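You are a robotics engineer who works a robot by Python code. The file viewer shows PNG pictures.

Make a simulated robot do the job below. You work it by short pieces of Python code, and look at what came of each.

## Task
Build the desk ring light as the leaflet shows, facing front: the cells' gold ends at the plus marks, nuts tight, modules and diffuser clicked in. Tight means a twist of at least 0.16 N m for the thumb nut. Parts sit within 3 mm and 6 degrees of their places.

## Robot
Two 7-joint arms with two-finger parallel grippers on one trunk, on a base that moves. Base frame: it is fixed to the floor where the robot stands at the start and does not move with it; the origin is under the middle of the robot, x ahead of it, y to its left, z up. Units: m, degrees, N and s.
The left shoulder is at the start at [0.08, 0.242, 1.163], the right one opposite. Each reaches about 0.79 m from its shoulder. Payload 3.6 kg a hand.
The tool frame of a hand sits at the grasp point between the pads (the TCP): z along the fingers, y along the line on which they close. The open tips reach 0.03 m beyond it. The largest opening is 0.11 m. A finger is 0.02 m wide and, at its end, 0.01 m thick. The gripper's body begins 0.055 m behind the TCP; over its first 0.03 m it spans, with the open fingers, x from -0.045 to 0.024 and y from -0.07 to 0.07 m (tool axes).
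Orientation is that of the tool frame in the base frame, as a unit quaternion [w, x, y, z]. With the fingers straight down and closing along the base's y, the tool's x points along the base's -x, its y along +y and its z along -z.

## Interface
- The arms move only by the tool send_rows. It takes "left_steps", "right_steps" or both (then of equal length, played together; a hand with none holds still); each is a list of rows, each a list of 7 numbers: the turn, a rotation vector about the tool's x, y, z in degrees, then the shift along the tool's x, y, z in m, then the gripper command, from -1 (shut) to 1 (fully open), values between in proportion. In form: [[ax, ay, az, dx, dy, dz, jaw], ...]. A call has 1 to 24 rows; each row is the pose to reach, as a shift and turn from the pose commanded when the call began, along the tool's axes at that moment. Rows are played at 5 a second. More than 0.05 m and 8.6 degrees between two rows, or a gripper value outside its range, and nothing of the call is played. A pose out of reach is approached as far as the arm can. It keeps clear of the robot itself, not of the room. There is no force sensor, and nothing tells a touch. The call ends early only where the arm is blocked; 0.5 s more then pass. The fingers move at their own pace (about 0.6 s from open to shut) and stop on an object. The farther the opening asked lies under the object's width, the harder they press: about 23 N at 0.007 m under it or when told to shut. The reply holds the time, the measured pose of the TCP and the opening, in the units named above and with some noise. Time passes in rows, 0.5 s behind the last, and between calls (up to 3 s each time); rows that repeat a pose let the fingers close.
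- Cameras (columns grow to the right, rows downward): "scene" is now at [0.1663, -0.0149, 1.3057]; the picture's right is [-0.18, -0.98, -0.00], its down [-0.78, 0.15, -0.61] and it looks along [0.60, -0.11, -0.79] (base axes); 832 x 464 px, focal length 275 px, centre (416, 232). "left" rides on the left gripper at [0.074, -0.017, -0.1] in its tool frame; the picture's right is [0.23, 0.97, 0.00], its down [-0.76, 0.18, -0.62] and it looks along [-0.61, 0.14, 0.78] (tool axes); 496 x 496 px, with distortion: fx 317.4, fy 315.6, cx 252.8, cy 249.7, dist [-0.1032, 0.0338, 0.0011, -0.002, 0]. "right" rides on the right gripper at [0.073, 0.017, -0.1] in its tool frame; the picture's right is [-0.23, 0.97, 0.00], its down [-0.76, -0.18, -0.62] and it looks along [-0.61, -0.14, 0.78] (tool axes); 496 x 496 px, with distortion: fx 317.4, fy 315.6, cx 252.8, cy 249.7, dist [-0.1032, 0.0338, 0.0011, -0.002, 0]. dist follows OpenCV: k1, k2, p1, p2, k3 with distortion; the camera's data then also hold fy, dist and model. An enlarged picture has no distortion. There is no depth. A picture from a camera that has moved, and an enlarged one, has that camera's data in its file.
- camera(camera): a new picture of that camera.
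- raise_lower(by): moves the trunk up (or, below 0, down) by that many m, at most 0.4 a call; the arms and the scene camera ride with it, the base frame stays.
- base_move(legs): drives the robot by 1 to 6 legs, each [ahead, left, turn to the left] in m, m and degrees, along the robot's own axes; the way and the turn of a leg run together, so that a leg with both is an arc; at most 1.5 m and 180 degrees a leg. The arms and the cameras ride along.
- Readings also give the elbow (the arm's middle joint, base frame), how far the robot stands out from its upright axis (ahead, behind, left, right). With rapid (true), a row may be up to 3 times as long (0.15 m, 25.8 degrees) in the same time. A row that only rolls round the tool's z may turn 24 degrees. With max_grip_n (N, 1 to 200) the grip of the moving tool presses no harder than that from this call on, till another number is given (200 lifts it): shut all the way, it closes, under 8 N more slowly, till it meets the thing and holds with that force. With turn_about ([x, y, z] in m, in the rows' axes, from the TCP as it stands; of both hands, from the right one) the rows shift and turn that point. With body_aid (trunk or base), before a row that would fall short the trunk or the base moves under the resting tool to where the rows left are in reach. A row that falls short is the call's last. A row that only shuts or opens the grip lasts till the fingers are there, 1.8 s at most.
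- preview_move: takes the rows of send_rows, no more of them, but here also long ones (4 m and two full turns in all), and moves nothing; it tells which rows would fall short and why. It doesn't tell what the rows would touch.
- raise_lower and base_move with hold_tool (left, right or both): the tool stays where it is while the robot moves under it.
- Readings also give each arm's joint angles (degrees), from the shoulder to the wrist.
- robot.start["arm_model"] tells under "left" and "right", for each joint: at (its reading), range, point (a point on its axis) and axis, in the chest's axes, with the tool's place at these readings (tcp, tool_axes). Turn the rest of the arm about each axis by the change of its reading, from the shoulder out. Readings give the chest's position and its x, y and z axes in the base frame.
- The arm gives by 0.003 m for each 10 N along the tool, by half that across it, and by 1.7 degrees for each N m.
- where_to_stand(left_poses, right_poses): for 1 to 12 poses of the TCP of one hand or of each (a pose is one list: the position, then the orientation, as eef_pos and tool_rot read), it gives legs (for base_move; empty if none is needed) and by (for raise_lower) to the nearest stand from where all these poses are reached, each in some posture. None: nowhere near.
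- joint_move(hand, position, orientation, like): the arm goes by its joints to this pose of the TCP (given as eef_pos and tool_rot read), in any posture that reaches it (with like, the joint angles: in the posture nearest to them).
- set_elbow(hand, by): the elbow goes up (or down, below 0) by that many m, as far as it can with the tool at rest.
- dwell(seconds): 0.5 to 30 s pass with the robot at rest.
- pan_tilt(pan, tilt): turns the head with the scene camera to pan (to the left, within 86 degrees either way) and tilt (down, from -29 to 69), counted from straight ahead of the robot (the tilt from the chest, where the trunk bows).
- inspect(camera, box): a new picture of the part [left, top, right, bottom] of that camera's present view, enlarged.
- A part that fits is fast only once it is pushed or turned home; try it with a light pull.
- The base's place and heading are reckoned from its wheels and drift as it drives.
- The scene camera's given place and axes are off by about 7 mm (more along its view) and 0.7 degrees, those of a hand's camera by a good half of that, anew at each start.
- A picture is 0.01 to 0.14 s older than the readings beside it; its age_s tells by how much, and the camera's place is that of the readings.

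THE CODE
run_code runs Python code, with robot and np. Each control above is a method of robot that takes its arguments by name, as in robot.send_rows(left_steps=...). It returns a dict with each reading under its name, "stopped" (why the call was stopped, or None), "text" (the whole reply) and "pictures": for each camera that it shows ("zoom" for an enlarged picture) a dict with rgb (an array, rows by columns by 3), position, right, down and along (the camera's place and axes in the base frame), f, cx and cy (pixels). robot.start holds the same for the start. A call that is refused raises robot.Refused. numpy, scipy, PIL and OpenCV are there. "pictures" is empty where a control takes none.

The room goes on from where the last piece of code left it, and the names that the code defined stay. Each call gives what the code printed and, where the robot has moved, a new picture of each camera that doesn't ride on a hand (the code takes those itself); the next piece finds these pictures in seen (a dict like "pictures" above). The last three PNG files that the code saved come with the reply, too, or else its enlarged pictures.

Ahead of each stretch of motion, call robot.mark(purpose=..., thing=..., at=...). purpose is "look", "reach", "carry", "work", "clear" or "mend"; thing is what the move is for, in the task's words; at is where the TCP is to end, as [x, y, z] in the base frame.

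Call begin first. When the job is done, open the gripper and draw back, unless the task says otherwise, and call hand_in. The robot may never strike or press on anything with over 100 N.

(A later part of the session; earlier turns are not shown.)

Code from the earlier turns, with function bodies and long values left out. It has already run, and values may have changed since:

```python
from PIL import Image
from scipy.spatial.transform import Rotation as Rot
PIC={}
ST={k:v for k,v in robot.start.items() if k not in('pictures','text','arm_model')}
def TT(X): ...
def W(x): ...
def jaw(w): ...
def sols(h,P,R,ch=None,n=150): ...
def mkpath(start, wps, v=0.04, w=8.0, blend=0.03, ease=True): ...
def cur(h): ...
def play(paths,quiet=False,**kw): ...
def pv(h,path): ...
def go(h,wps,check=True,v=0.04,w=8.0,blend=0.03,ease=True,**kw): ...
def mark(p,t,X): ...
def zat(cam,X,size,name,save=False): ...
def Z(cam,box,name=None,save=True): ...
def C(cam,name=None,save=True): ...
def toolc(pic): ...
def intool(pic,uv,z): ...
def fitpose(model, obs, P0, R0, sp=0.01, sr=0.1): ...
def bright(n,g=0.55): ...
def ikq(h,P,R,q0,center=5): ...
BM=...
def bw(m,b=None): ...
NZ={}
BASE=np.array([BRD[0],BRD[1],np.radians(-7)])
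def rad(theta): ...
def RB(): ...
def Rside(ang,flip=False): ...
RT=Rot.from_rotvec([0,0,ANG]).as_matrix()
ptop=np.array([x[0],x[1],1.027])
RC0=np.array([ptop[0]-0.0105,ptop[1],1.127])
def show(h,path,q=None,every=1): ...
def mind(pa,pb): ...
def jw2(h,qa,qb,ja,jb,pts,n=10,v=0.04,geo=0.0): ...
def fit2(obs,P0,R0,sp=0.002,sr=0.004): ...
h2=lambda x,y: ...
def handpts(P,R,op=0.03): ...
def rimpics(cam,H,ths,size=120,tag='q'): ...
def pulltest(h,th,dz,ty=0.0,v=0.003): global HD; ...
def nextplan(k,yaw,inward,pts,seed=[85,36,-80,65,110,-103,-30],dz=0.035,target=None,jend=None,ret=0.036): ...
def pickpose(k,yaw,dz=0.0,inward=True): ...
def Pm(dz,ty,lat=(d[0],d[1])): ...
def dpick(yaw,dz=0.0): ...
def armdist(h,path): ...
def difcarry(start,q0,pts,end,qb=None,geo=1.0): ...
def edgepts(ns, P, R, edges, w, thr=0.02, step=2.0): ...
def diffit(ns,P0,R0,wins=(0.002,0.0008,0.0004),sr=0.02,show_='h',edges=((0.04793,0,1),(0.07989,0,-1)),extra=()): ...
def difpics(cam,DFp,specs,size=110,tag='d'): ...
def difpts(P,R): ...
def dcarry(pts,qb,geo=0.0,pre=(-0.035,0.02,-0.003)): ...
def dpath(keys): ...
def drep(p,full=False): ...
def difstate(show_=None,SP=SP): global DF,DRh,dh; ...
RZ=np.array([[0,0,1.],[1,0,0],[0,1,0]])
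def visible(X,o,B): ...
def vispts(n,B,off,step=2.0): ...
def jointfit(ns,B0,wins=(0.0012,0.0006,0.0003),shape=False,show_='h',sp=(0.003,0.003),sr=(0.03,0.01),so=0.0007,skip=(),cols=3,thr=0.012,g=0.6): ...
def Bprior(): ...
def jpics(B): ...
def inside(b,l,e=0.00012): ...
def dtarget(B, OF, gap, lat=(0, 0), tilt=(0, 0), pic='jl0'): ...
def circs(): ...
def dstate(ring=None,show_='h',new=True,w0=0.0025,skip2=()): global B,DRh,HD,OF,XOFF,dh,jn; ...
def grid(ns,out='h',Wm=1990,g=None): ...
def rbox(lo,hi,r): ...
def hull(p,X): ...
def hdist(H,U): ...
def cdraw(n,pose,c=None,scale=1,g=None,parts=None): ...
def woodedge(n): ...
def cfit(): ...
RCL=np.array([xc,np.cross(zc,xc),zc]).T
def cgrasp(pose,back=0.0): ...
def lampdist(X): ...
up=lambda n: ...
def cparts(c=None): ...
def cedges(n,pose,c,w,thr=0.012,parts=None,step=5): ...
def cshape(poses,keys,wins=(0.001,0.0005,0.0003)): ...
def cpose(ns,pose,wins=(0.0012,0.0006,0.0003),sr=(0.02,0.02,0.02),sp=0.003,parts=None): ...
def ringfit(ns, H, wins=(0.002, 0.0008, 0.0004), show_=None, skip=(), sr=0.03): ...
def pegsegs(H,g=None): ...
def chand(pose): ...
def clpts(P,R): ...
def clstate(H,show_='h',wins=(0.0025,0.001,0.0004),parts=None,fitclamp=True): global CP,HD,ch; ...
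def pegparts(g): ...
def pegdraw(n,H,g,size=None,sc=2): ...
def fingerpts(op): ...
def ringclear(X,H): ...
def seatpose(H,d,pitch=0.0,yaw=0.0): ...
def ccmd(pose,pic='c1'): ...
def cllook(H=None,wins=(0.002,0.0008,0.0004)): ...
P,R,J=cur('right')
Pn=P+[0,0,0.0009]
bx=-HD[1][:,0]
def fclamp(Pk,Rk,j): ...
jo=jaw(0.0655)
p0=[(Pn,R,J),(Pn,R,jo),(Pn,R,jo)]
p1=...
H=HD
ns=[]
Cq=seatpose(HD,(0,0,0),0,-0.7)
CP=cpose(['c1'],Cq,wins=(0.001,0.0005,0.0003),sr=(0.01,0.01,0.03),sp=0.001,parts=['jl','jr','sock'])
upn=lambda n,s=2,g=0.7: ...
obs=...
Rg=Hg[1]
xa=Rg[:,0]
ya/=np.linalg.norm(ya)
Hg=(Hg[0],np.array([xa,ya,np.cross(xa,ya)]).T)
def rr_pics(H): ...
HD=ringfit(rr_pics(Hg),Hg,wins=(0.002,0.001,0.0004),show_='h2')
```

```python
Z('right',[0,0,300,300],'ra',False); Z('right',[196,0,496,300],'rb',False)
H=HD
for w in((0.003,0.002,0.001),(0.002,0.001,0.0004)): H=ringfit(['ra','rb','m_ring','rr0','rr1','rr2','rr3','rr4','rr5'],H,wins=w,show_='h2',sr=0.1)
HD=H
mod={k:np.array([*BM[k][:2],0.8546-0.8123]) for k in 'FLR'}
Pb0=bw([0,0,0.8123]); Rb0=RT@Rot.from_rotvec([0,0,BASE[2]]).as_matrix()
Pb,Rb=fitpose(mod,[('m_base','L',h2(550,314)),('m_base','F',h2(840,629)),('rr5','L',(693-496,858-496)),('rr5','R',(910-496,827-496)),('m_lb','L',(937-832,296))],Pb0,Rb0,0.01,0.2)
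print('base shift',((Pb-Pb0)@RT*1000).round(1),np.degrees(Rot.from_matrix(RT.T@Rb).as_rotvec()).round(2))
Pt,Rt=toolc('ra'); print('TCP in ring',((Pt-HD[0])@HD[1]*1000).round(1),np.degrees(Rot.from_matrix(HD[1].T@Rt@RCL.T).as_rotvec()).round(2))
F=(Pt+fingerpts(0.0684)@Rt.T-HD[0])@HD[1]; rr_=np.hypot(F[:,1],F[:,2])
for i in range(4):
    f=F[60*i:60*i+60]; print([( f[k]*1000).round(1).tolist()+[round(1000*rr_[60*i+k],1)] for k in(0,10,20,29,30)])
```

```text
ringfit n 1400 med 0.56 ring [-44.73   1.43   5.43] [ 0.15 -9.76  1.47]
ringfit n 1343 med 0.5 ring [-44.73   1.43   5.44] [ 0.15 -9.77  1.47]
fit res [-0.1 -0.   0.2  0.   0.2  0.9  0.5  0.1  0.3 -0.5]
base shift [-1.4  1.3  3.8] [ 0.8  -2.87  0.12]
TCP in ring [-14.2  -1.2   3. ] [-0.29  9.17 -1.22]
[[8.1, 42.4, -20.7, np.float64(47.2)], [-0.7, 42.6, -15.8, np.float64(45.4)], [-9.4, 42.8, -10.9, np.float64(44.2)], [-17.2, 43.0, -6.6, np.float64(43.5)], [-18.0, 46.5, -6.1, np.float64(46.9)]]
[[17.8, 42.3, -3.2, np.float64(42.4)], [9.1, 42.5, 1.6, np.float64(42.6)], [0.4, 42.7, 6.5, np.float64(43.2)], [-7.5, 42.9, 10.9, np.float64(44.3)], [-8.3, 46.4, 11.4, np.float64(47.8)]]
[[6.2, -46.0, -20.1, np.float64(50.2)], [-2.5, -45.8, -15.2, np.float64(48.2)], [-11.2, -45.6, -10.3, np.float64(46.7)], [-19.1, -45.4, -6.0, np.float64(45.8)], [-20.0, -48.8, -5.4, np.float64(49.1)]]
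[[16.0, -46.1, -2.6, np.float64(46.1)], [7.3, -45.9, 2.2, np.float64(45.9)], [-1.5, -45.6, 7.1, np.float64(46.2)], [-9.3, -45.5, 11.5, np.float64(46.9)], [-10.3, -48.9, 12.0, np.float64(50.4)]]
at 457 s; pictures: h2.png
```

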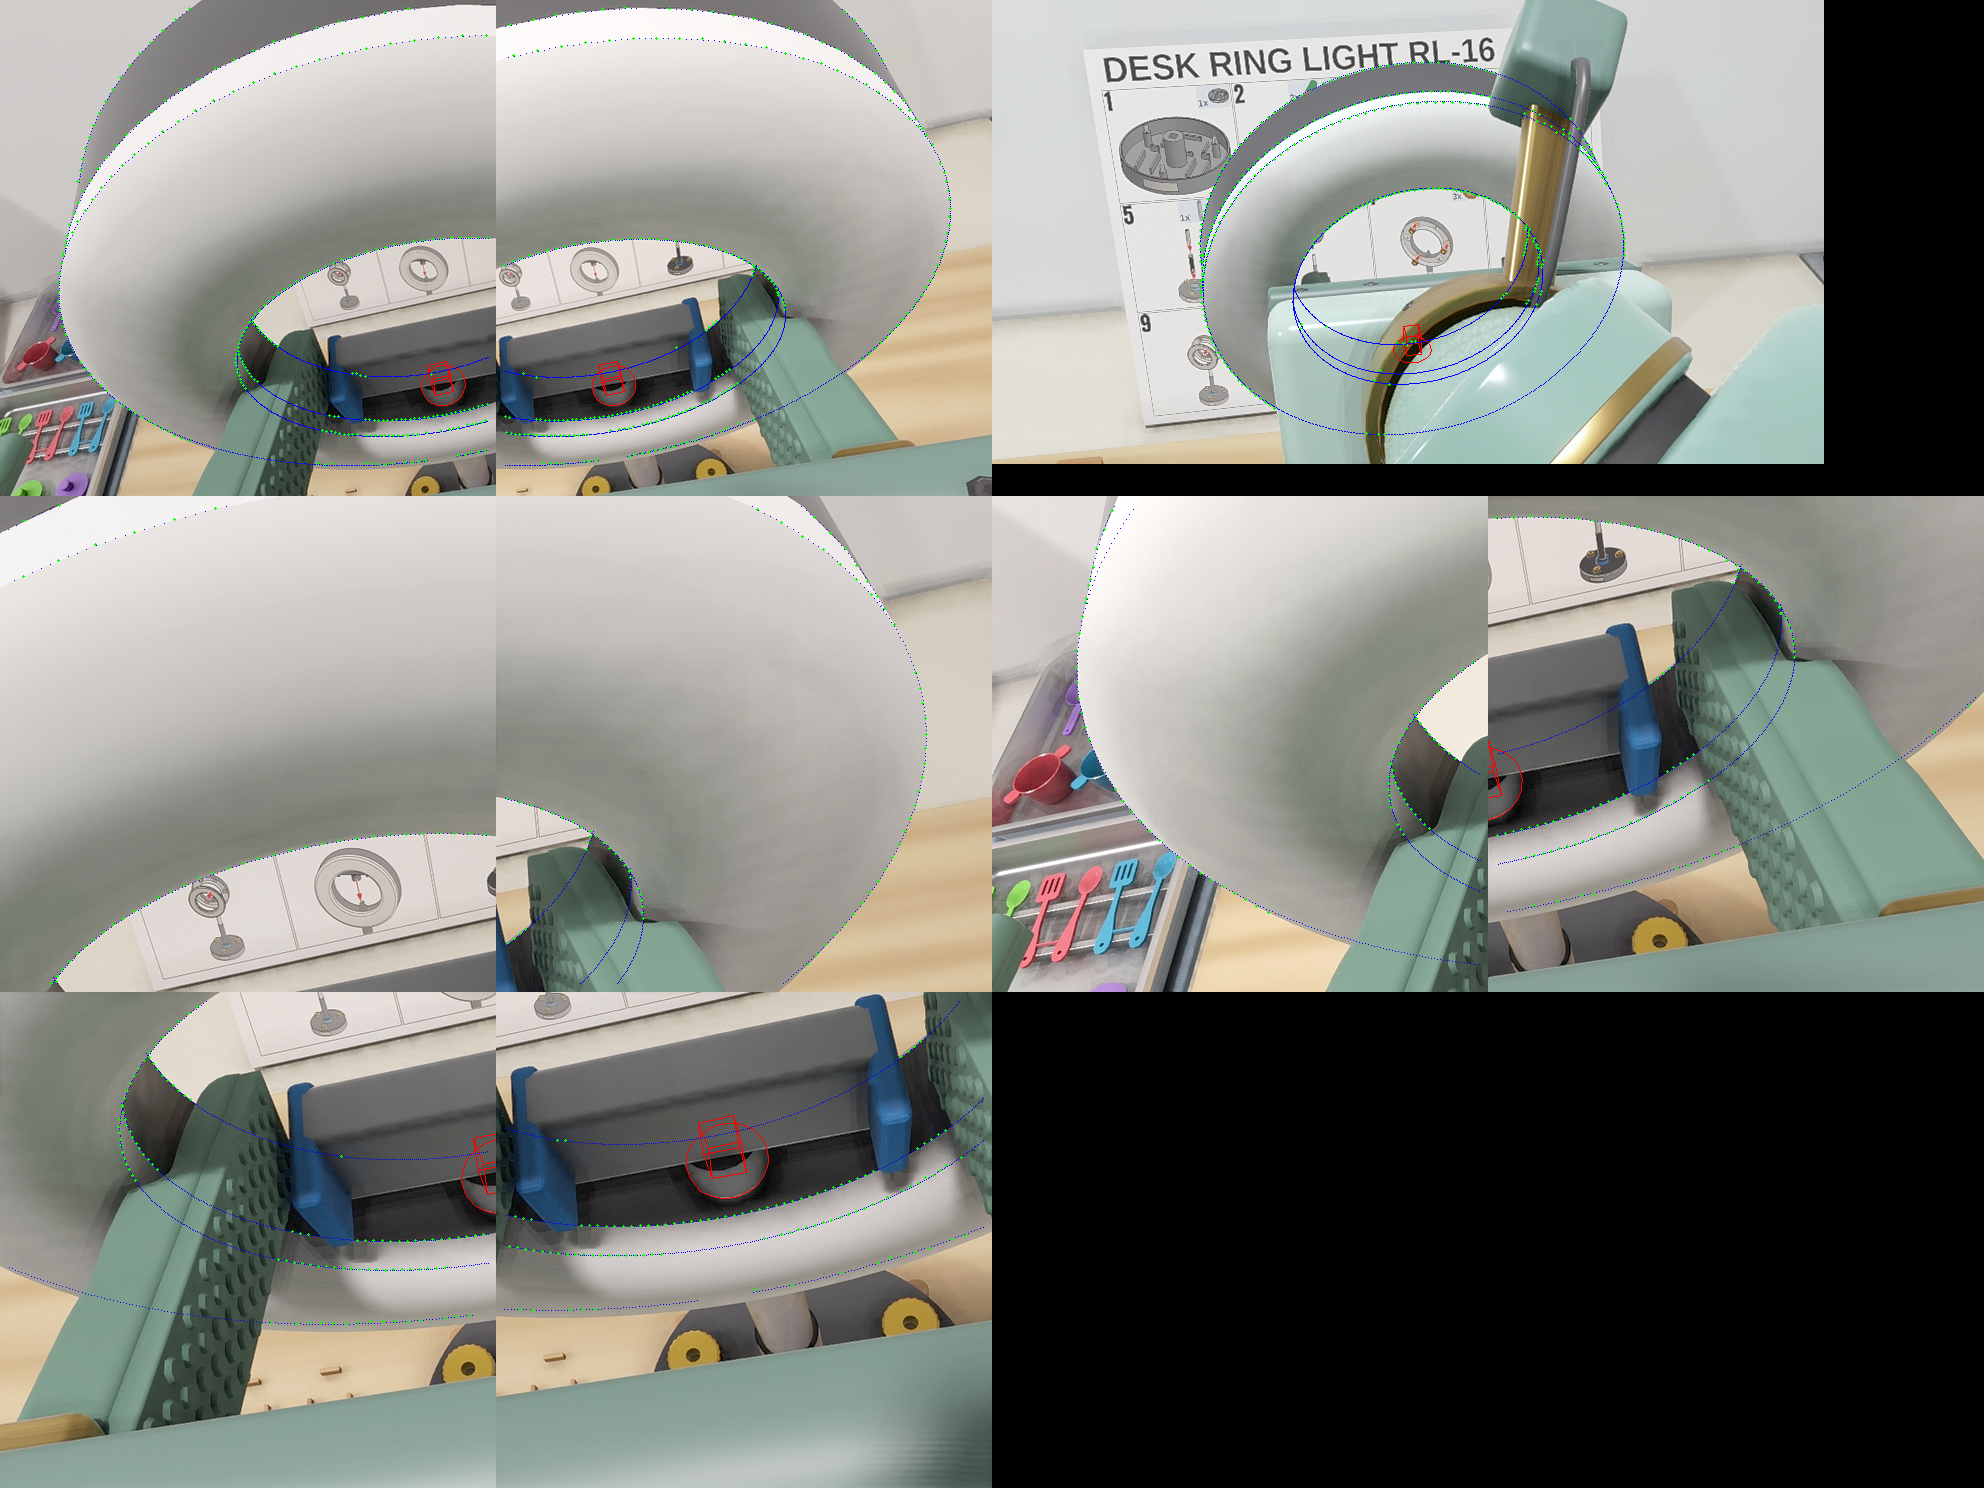

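```python
for uv in(h2(366,391),h2(677,322)): print((intool('r0',uv,0.03)*1000).round(1))
def lpinch(th=315,rt=0.059,back=0.0,H=None):
    H=H or (W(RC0+[0.0006,0.0006,0.0012]),RT); R=H[1]@RT.T@Rside(th-360); return H[0]+H[1]@(rad(th)*(rt+0.03+back)+[0.0057,0,0]),R
for th in(305,315):
    P,R=lpinch(th); print(th,TT(P).round(3),[(q.round().astype(int).tolist(),round(m),TT(e).round(2).tolist()) for q,m,e in sols('left',P,R)])
    R2=R@np.diag([-1,-1,1.]); print('  flip',[(q.round().astype(int).tolist(),round(m),TT(e).round(2).tolist()) for q,m,e in sols('left',P,R2)])
print(ST['left_joint angles'])
```

```text
[  9.1 -36.   30. ]
[10.3 35.5 30. ]
305 [-0.011  0.087  1.179] [([121, 45, -98, 95, -58, 58, 124], 48, [-0.18, 0.48, 1.25]), ([81, 31, -37, 95, -113, 99, 128], 44, [-0.14, 0.42, 1.1]), ([76, 25, -28, 95, 126, -110, 14], 38, [-0.14, 0.39, 1.08]), ([-58, 135, 80, 95, 155, -57, -26], 8, [-0.18, 0.48, 1.26]), ([-44, 139, 60, 95, -34, 50, 112], 8, [-0.19, 0.47, 1.3]), ([150, 31, -144, 95, -156, -48, -67], 3, [-0.22, 0.43, 1.37]), ([-32, 147, 40, 95, -162, -48, -63], 0, [-0.21, 0.44, 1.36])]
  flip [([81, 32, -38, 95, -111, 98, -52], 49, [-0.14, 0.42, 1.1]), ([115, 45, -89, 95, -66, 62, -53], 49, [-0.17, 0.48, 1.23]), ([72, 13, -13, 95, 127, -131, -155], 17, [-0.14, 0.33, 1.05]), ([116, 45, -91, 95, 149, -61, 159], 13, [-0.17, 0.48, 1.23]), ([-45, 139, 61, 95, -35, 50, -68], 8, [-0.19, 0.47, 1.3]), ([-55, 136, 77, 95, 157, -56, 151], 7, [-0.18, 0.48, 1.26]), ([150, 31, -144, 95, -156, -48, 113], 3, [-0.22, 0.43, 1.37]), ([-32, 147, 40, 95, -162, -48, 117], 0, [-0.21, 0.44, 1.36])]
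315 [-0.011  0.077  1.191] [([92, 30, -47, 90, -114, 105, 128], 44, [-0.13, 0.41, 1.15]), ([89, 27, -41, 90, 131, -111, 17], 33, [-0.13, 0.39, 1.13]), ([-55, 141, 82, 90, 152, -69, -15], 6, [-0.17, 0.45, 1.28]), ([-45, 144, 67, 90, -51, 62, 122], 3, [-0.19, 0.44, 1.31]), ([154, 23, -146, 90, -159, -55, -56], 1, [-0.23, 0.39, 1.39])]
  flip [([94, 31, -51, 90, -110, 102, -51], 54, [-0.14, 0.41, 1.16]), ([82, 17, -26, 90, 131, -131, -152], 20, [-0.13, 0.35, 1.1]), ([126, 39, -100, 90, 153, -68, 164], 8, [-0.17, 0.45, 1.28]), ([-50, 142, 74, 90, 157, -65, 160], 5, [-0.18, 0.45, 1.29]), ([-45, 143, 68, 90, -52, 62, -58], 4, [-0.18, 0.44, 1.31]), ([154, 23, -146, 90, -159, -55, 124], 1, [-0.23, 0.39, 1.39])]
[131.8, 13.6, -140.1, 143.2, 93.2, -145.0, 121.4]
at 457 s; pictures: none, as the robot has not moved
```

```python
P,R,J=cur('right'); Pt,Rt=toolc('ra'); print(TT(Pt),TT(P),TT(Pn))
Pb_=P+RT@(np.array([-0.0335,0.0132,1.1296])-TT(Pt))
mark('mend','desk ring light',Pb_)
go('right',[(Pb_,R,J)],v=0.0035,check=False)
Pt,Rt=toolc(C('right','r0',False))
Hg=(Pt+RT@[0.0138,0.0012,-0.001],RT@Rot.from_rotvec(np.radians([0,-0.8,1.0])).as_matrix())
def rfit(H,wins=((0.004,0.002,0.001),(0.0015,0.0008,0.0004)),scene=True,show_='h2'):
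    Z('right',[0,0,300,300],'ra',False); Z('right',[196,0,496,300],'rb',False); ns=['ra','rb']+rr_pics(H)
    if scene: Z('scene',[310,85,490,220],'m_ring',False); ns.append('m_ring')
    for w in wins: H=ringfit(ns,H,wins=w,show_=show_,sr=0.1)
    Pt,Rt=toolc('ra'); print('TCP in ring',((Pt-H[0])@H[1]*1000).round(1),np.degrees(Rot.from_matrix(H[1].T@Rt@RCL.T).as_rotvec()).round(2)); return H
HD=rfit(Hg)
Z('scene',[330,240,480,330],'m_base',False); grid([upn('m_base')],'h')
```

```text
[-0.0764  0.0132  1.133 ] [-0.0766  0.0121  1.1318] [-0.0266  0.0128  1.129 ]
right t 460.6 tcp [-0.0355  0.013   1.1303] err mm [-1.8  0.9  1.9] deg [-0.2   0.06  0.02] open 0.0701 q [ 104   18  -88  120   62 -113  -53] chest [0.091, -0.0739, 1.1681]
ringfit n 1268 med 0.66 ring [-3.29  2.19  1.78] [ 0.01 -3.62  3.05]
ringfit n 1203 med 0.48 ring [-3.29  2.19  1.78] [ 0.01 -3.61  3.04]
TCP in ring [-14.7  -1.4   1.9] [-0.06  3.64 -2.72]
at 461 s; pictures: scene, h2.png, h.png
```

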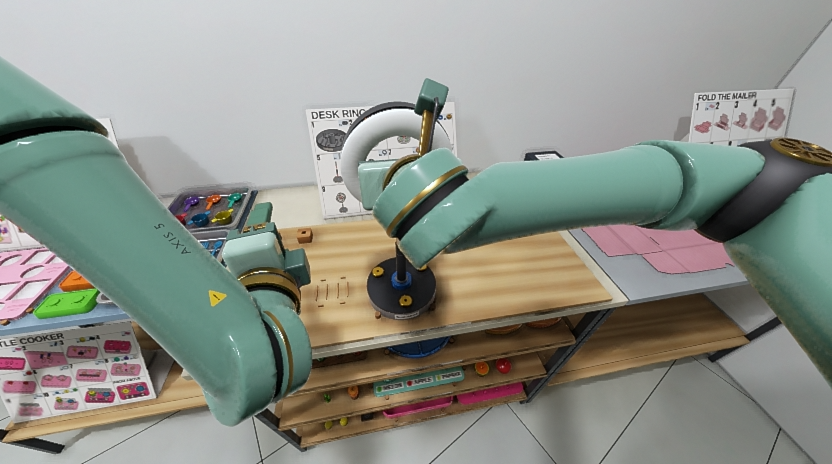

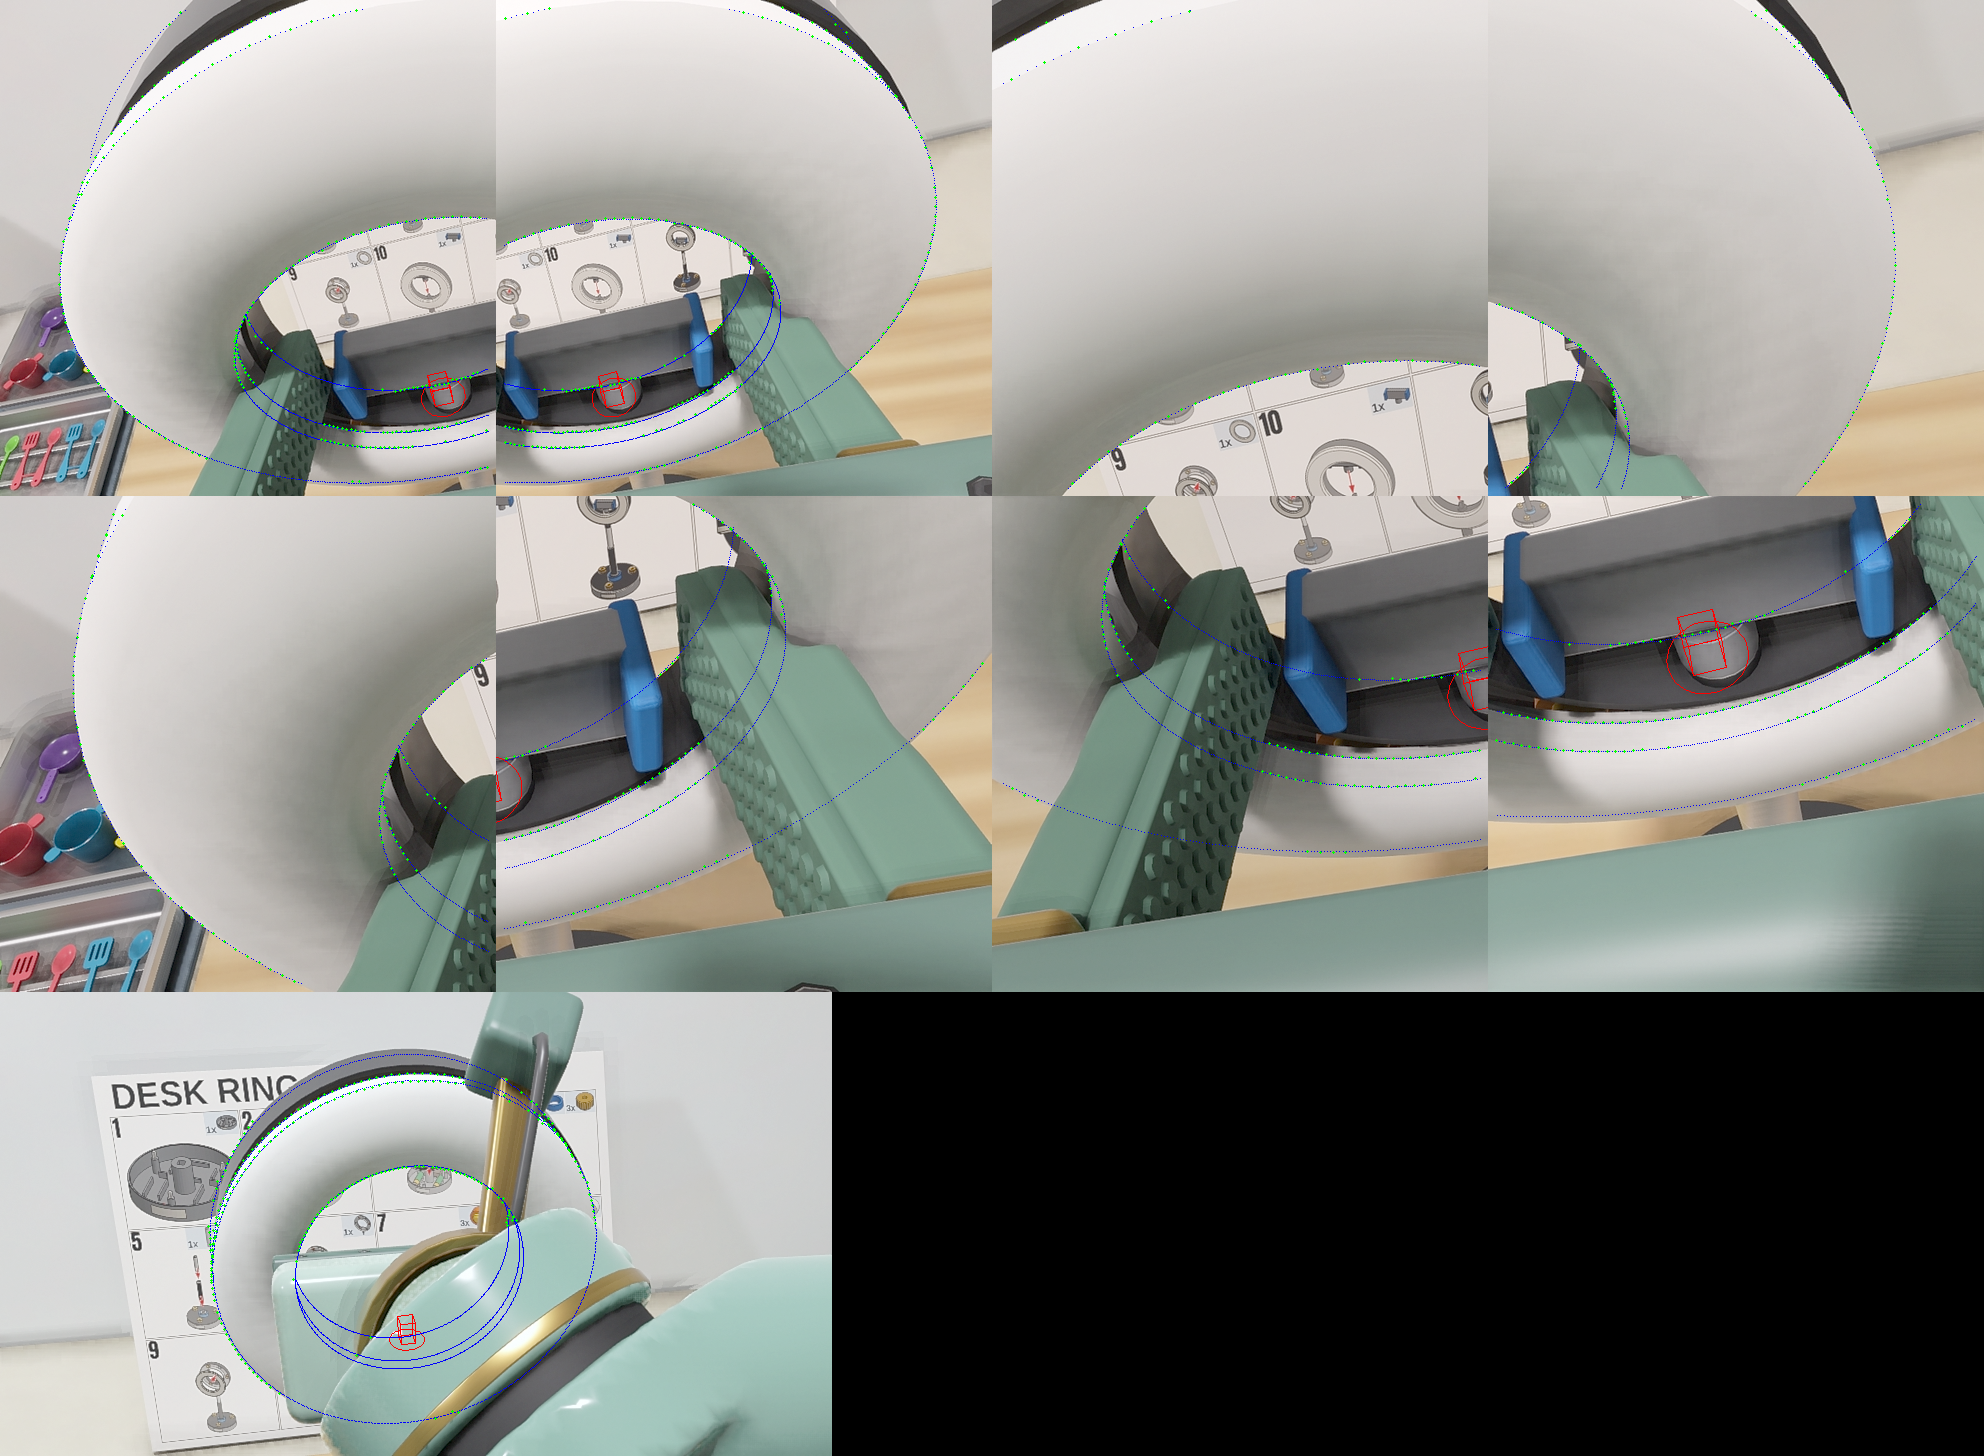

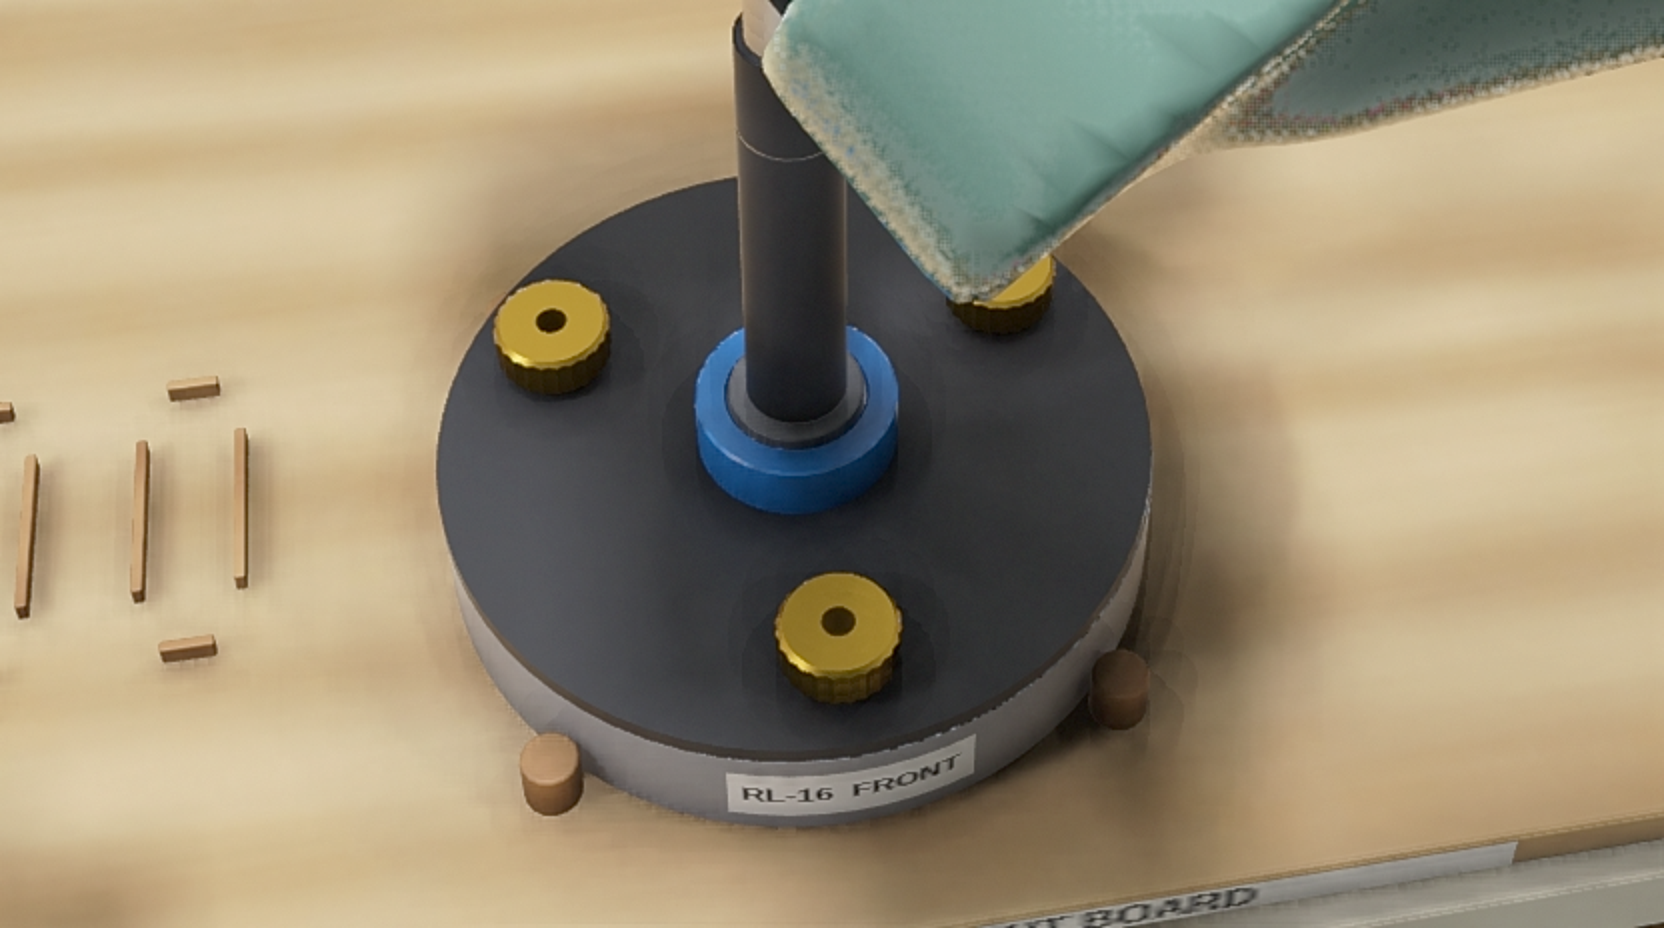

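```python
def jr_pics(Bp):
    H=(Bp[1][0],Bp[1][1]@RZ.T)
    Z('right',[0,0,300,300],'ra',False); Z('right',[196,0,496,300],'rb',False); ns=['ra','rb']
    for k,(th,r) in enumerate([(100,0.048),(260,0.048),(180,0.046)]): zat('right',H[0]+H[1]@(rad(th)*r+[0.005,0,0]),130,f'rr{k}'); ns.append(f'rr{k}')
    zat('scene',H[0]+[0,0,0.045],72,'s1'); ns.append('s1'); return ns
XOFF={}
Bp=[(W(RC0+[0.002,0.0005,0.0012]),RT@RZ),(HD[0],HD[1]@RZ)]
jn=jr_pics(Bp)
sk=[(c,i) for c in('right','scene') for i in range(11) if i!=4]
B1,O1=jointfit(jn,Bp,wins=(0.003,0.0015,0.0008),skip=sk,show_=None,thr=0.05,sp=(0.004,0.0003),sr=(0.04,0.001))
B,OF=jointfit(jn,[B1[0],Bp[1]],wins=(0.0008,0.0005,0.0003),show_='h',skip=[('right',6)])
```

```text
n 147 med 1.12 offs {'right': [0.1, -0.3, -0.2], 'scene': [-0.1, 0.3, 0.2]} 
ring [2.1  0.7  1.31] axis(y,z) [ 1.13 -1.2 ] | diffuser-ring (left,up,back) mm [ 1.59  0.36 -5.37] rel tilt [1.92 4.8 ]
n 1166 med 0.6 offs {'right': [0.9, -0.2, -0.1], 'scene': [-1.1, 0.2, 0.1]} 
ring [0.78 0.71 1.88] axis(y,z) [ 0.8  -0.52] | diffuser-ring (left,up,back) mm [ 1.72 -0.02 -4.97] rel tilt [2.27 4.11]
at 461 s; pictures: h.png
```

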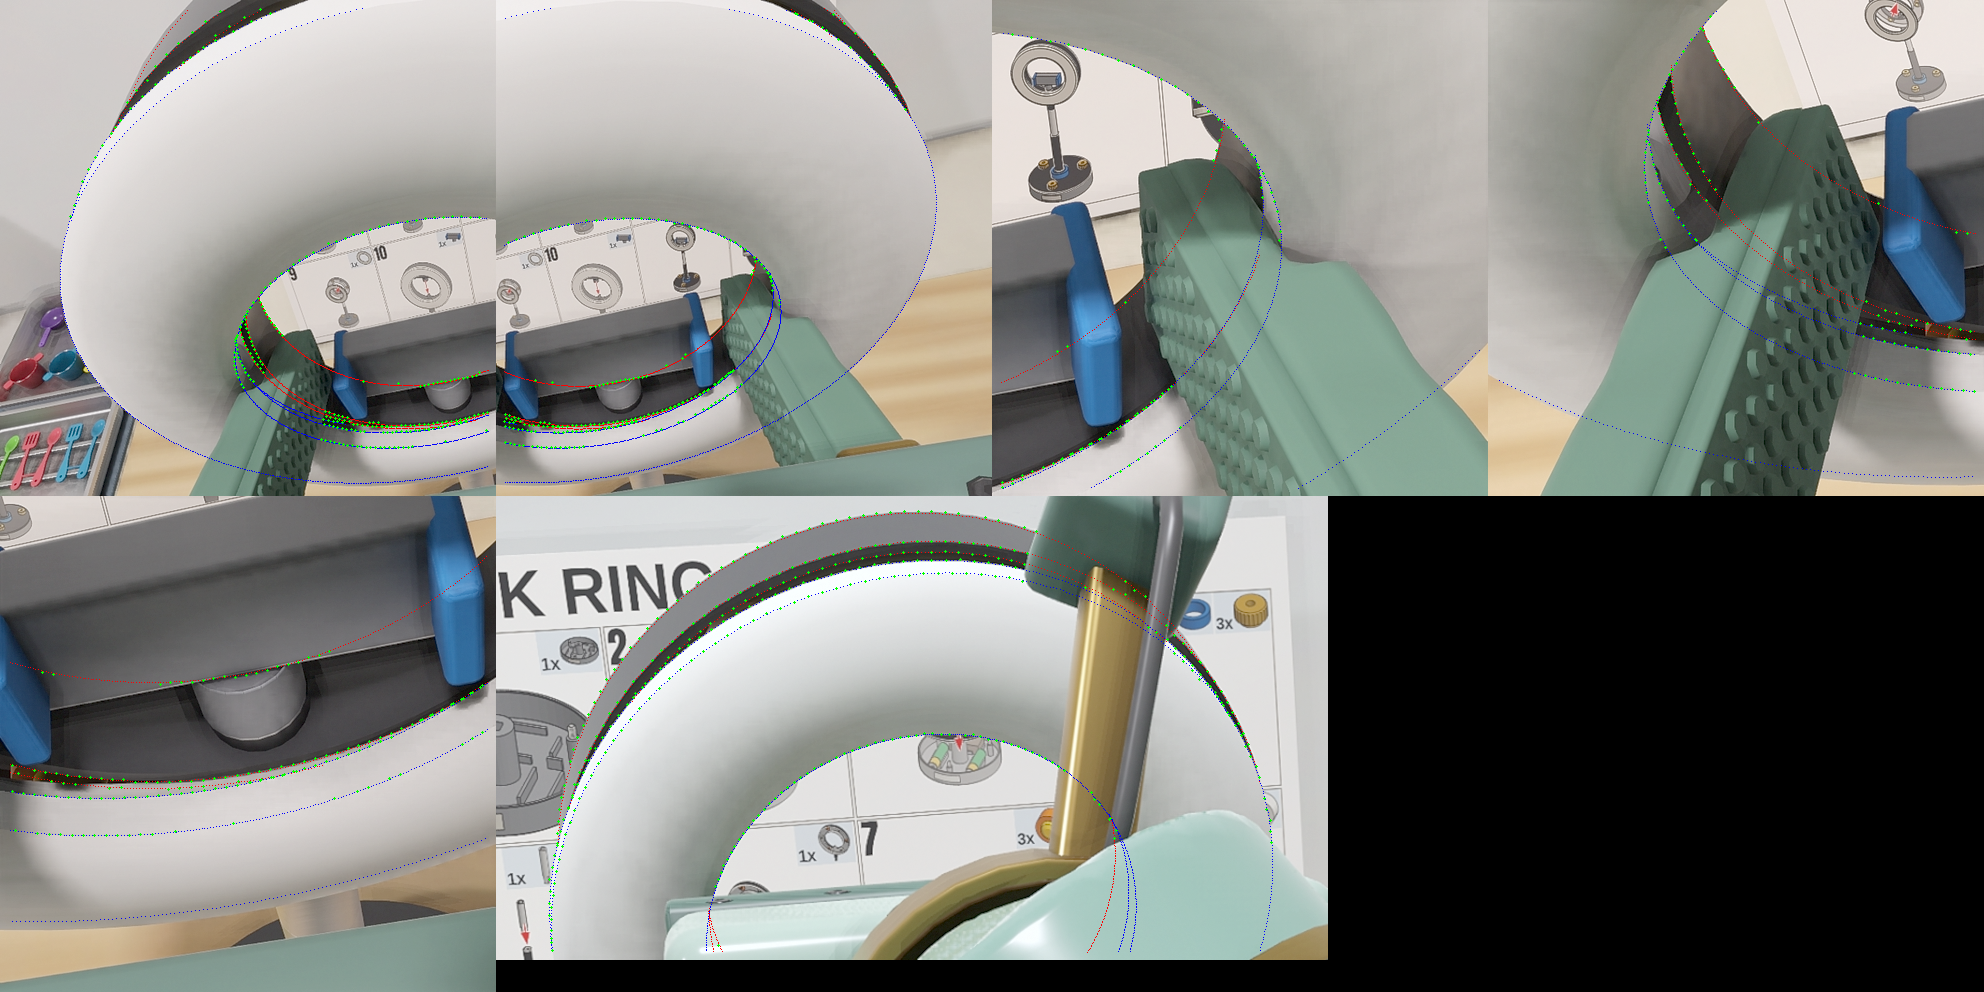

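```python
Hn=(W(RC0+[0.0008,0.0006,0.0012]),RT)
def lcage(back=0.0,xm=0.0008,rt=0.058):
    R=Rside(-45); return Hn[0]+RT@(rad(315)*(rt+0.03+back)+[xm,0,0]),R
Pq,Rq=lcage(0.034); P,R,J=cur('left')
qa=np.array(ST['left_joint angles']); qb,ok=ikq('left',Pq,Rq,[112,33,-80,90,146,-92,0],0); print(qb.round(),ok)
pl=mkpath(cur('left'),jw2('left',qa,qb,J,jaw(0.064),[np.array(x) for x in[(-0.05,0.225,1.11),(-0.028,0.205,1.175),(-0.018,0.15,1.225)]]),v=0.035,w=8.0,blend=0.012,ease=True)
show('left',pl,every=2); print(len(pl),pv('left',pl)); print(mind(pl,[cur('right')])); print([round(1000*lampdist(handpts(P,R,(j+1)*0.055))) for P,R,j in pl]); print(armdist('left',pl))
print(mind([lcage(0)+(0,)],[cur('right')]))
```

```text
[112.  41. -75.  90. 145. -86.  -1.] True
0 [-0.067  0.206  1.064] z [ 0.95  0.22 -0.23] op 69.7 lamp 90 low 1.007 [ 133   17 -137  142   94 -141  113] 
2 [-0.055  0.221  1.096] z [ 0.84  0.35 -0.42] op 68.9 lamp 83 low 1.043 [ 137   28 -124  137  104 -131   87] 
4 [-0.042  0.223  1.13 ] z [ 0.67  0.38 -0.63] op 68.0 lamp 80 low 1.077 [ 138   34 -114  126  118 -125   65] 
6 [-0.031  0.21   1.165] z [ 0.49  0.3  -0.82] op 67.2 lamp 79 low 1.115 [ 138   35 -106  112  131 -123   48] 
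8 [-0.023  0.187  1.197] z [ 0.32  0.14 -0.94] op 66.5 lamp 85 low 1.153 [ 136   34 -100   98  143 -122   36] 
10 [-0.019  0.161  1.219] z [ 0.18 -0.08 -0.98] op 65.8 lamp 66 low 1.181 [ 133   33  -94   88  151 -119   27] 
12 [-0.017  0.136  1.226] z [ 0.07 -0.33 -0.94] op 65.1 lamp 52 low 1.193 [ 127   34  -86   84  152 -112   18] 
14 [-0.016  0.115  1.221] z [ 0.02 -0.56 -0.83] op 64.5 lamp 37 low 1.191 [ 118   38  -77   87  148 -100    9] 
16 [-0.016  0.1    1.214] z [ 0.   -0.71 -0.71] op 64.0 lamp 27 low 1.186 [110  40 -72  90 144 -88   1] 
17 every row is in reach
[62, 52, 37, 37, 51, 49, 50, 51, 58, 64, 59, 60, 58, 53, 48, 42, 40]
[90, 84, 83, 81, 80, 78, 79, 80, 85, 75, 66, 58, 52, 46, 37, 29, 27]
[175, 162, 145, 132, 124, 123, 131, 145, 161, 176, 188, 196, 198, 196, 191, 182, 178]
[32]
at 461 s; pictures: scene
```

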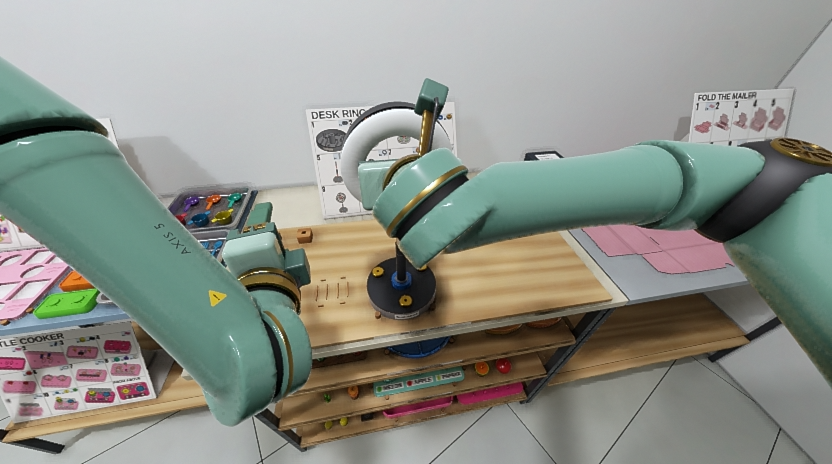

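```python
from scipy.spatial import cKDTree
def boxsurf(lo,hi,s=0.004):
    g=np.meshgrid(*[np.linspace(a,b,max(2,int(np.ceil((b-a)/s))+1)) for a,b in zip(lo,hi)],indexing='ij'); X=np.stack([k.ravel() for k in g],1)
    return X[(np.isclose(X,lo)|np.isclose(X,hi)).any(1)]
def dense(h,P,R,j):
    o=(j+1)*0.055/2 if j>-0.99 else ST[h+'_opening']/2; L=[]
    for lo,hi in(([-0.01,o,0],[0.01,o+0.0115,0.03]),([-0.01,o,-0.055],[0.01,o+0.019,0])):
        X=boxsurf(lo,hi,0.003); L+=[X,X*[1,-1,1]]
    cy=-0.017 if h=='left' else 0.017
    L+=[boxsurf([-0.045,-0.07,-0.1],[0.024,0.07,-0.055],0.006),boxsurf([0.055,cy-0.025,-0.14],[0.1,cy+0.025,-0.085],0.008),boxsurf([0.02,cy-0.012,-0.14],[0.06,cy+0.012,-0.115],0.008)]
    L.append(np.array([[r*np.cos(a),r*np.sin(a),z] for a in np.arange(32)*np.pi/16 for z,r in((-0.11,0.045),(-0.13,0.045),(-0.15,0.05),(-0.17,0.053),(-0.19,0.055),(-0.21,0.05),(-0.23,0.038),(-0.243,0.015))]))
    return P+np.vstack(L)@R.T
def mind2(pl,pr):
    n=max(len(pl),len(pr)); pl=pl+[pl[-1]]*(n-len(pl)); pr=pr+[pr[-1]]*(n-len(pr))
    return [int(1000*cKDTree(dense('right',*b)).query(dense('left',*a))[0].min()) for a,b in zip(pl,pr)]
pl=mkpath(cur('left'),jw2('left',qa,qb,J,jaw(0.064),[np.array(x) for x in[(-0.048,0.24,1.11),(-0.026,0.215,1.175),(-0.018,0.155,1.225)]]),v=0.035,w=8.0,blend=0.012,ease=True)
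print(len(pl),pv('left',pl)); print(mind2(pl,[cur('right')]))
print([mind2([lcage(b)+(jaw(w),)],[cur('right')]) for b,w in((0.02,0.06),(0.01,0.055),(0,0.055),(0,0.043))])
```

```text
17 every row is in reach
[62, 58, 49, 51, 59, 63, 57, 60, 64, 77, 69, 57, 49, 42, 36, 27, 25]
[[21], [21], [14], [16]]
at 461 s; pictures: scene
```

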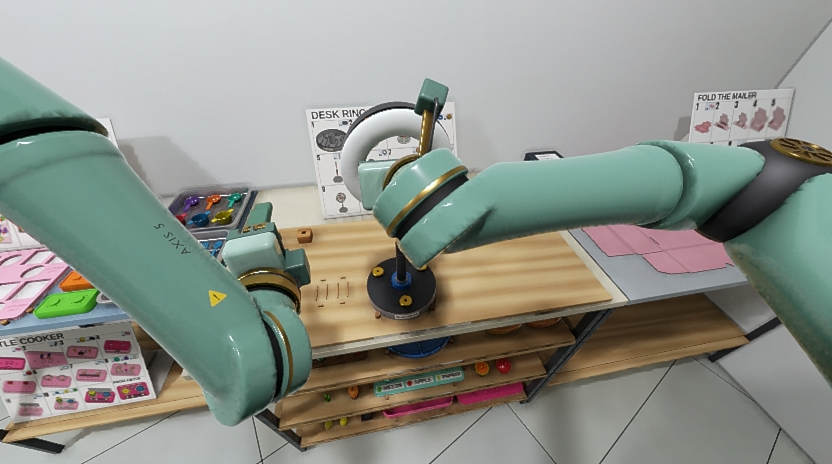

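```python
mark('mend','diffuser',lcage(0)[0])
play({'left':pl})
def jr_pics(Bp):
    H=(Bp[1][0],Bp[1][1]@RZ.T)
    Z('right',[0,0,300,300],'ra',False); Z('right',[196,0,496,300],'rb',False); ns=['ra','rb']
    for k,(th,r) in enumerate([(100,0.048),(260,0.048),(180,0.046)]): zat('right',H[0]+H[1]@(rad(th)*r+[0.005,0,0]),130,f'rr{k}'); ns.append(f'rr{k}')
    for k,th in enumerate((235,290)): zat('left',H[0]+H[1]@(rad(th)*0.08+[0.008,0,0]),170,f'll{k}'); ns.append(f'll{k}')
    zat('scene',H[0]+[0,0,0.045],72,'s1'); ns.append('s1'); return ns
jn=jr_pics(B); C('left','l0',False)
B2,OF2=jointfit(jn,B,wins=(0.0012,0.0008,0.0004),show_='h',skip=[('right',6)],so=0.001)
grid([upn('l0')],'h2')
```

```text
left t 464.3 tcp [-0.0148  0.1002  1.2137] err mm [ 0.9 -0.  -0.8] deg [0.06 0.04 0.2 ] open 0.0649 q [111  40 -72  90 144 -88   1] chest [0.0912, -0.0741, 1.1672]
n 1582 med 0.55 offs {'left': [0.2, 0.5, 0.7], 'right': [0.8, -0.4, -0.4], 'scene': [-0.9, -0.1, -0.2]} 
ring [0.99 0.99 2.23] axis(y,z) [ 0.88 -0.54] | diffuser-ring (left,up,back) mm [ 1.65 -0.09 -4.78] rel tilt [2.21 3.82]
at 464 s; pictures: scene, h.png, h2.png
```

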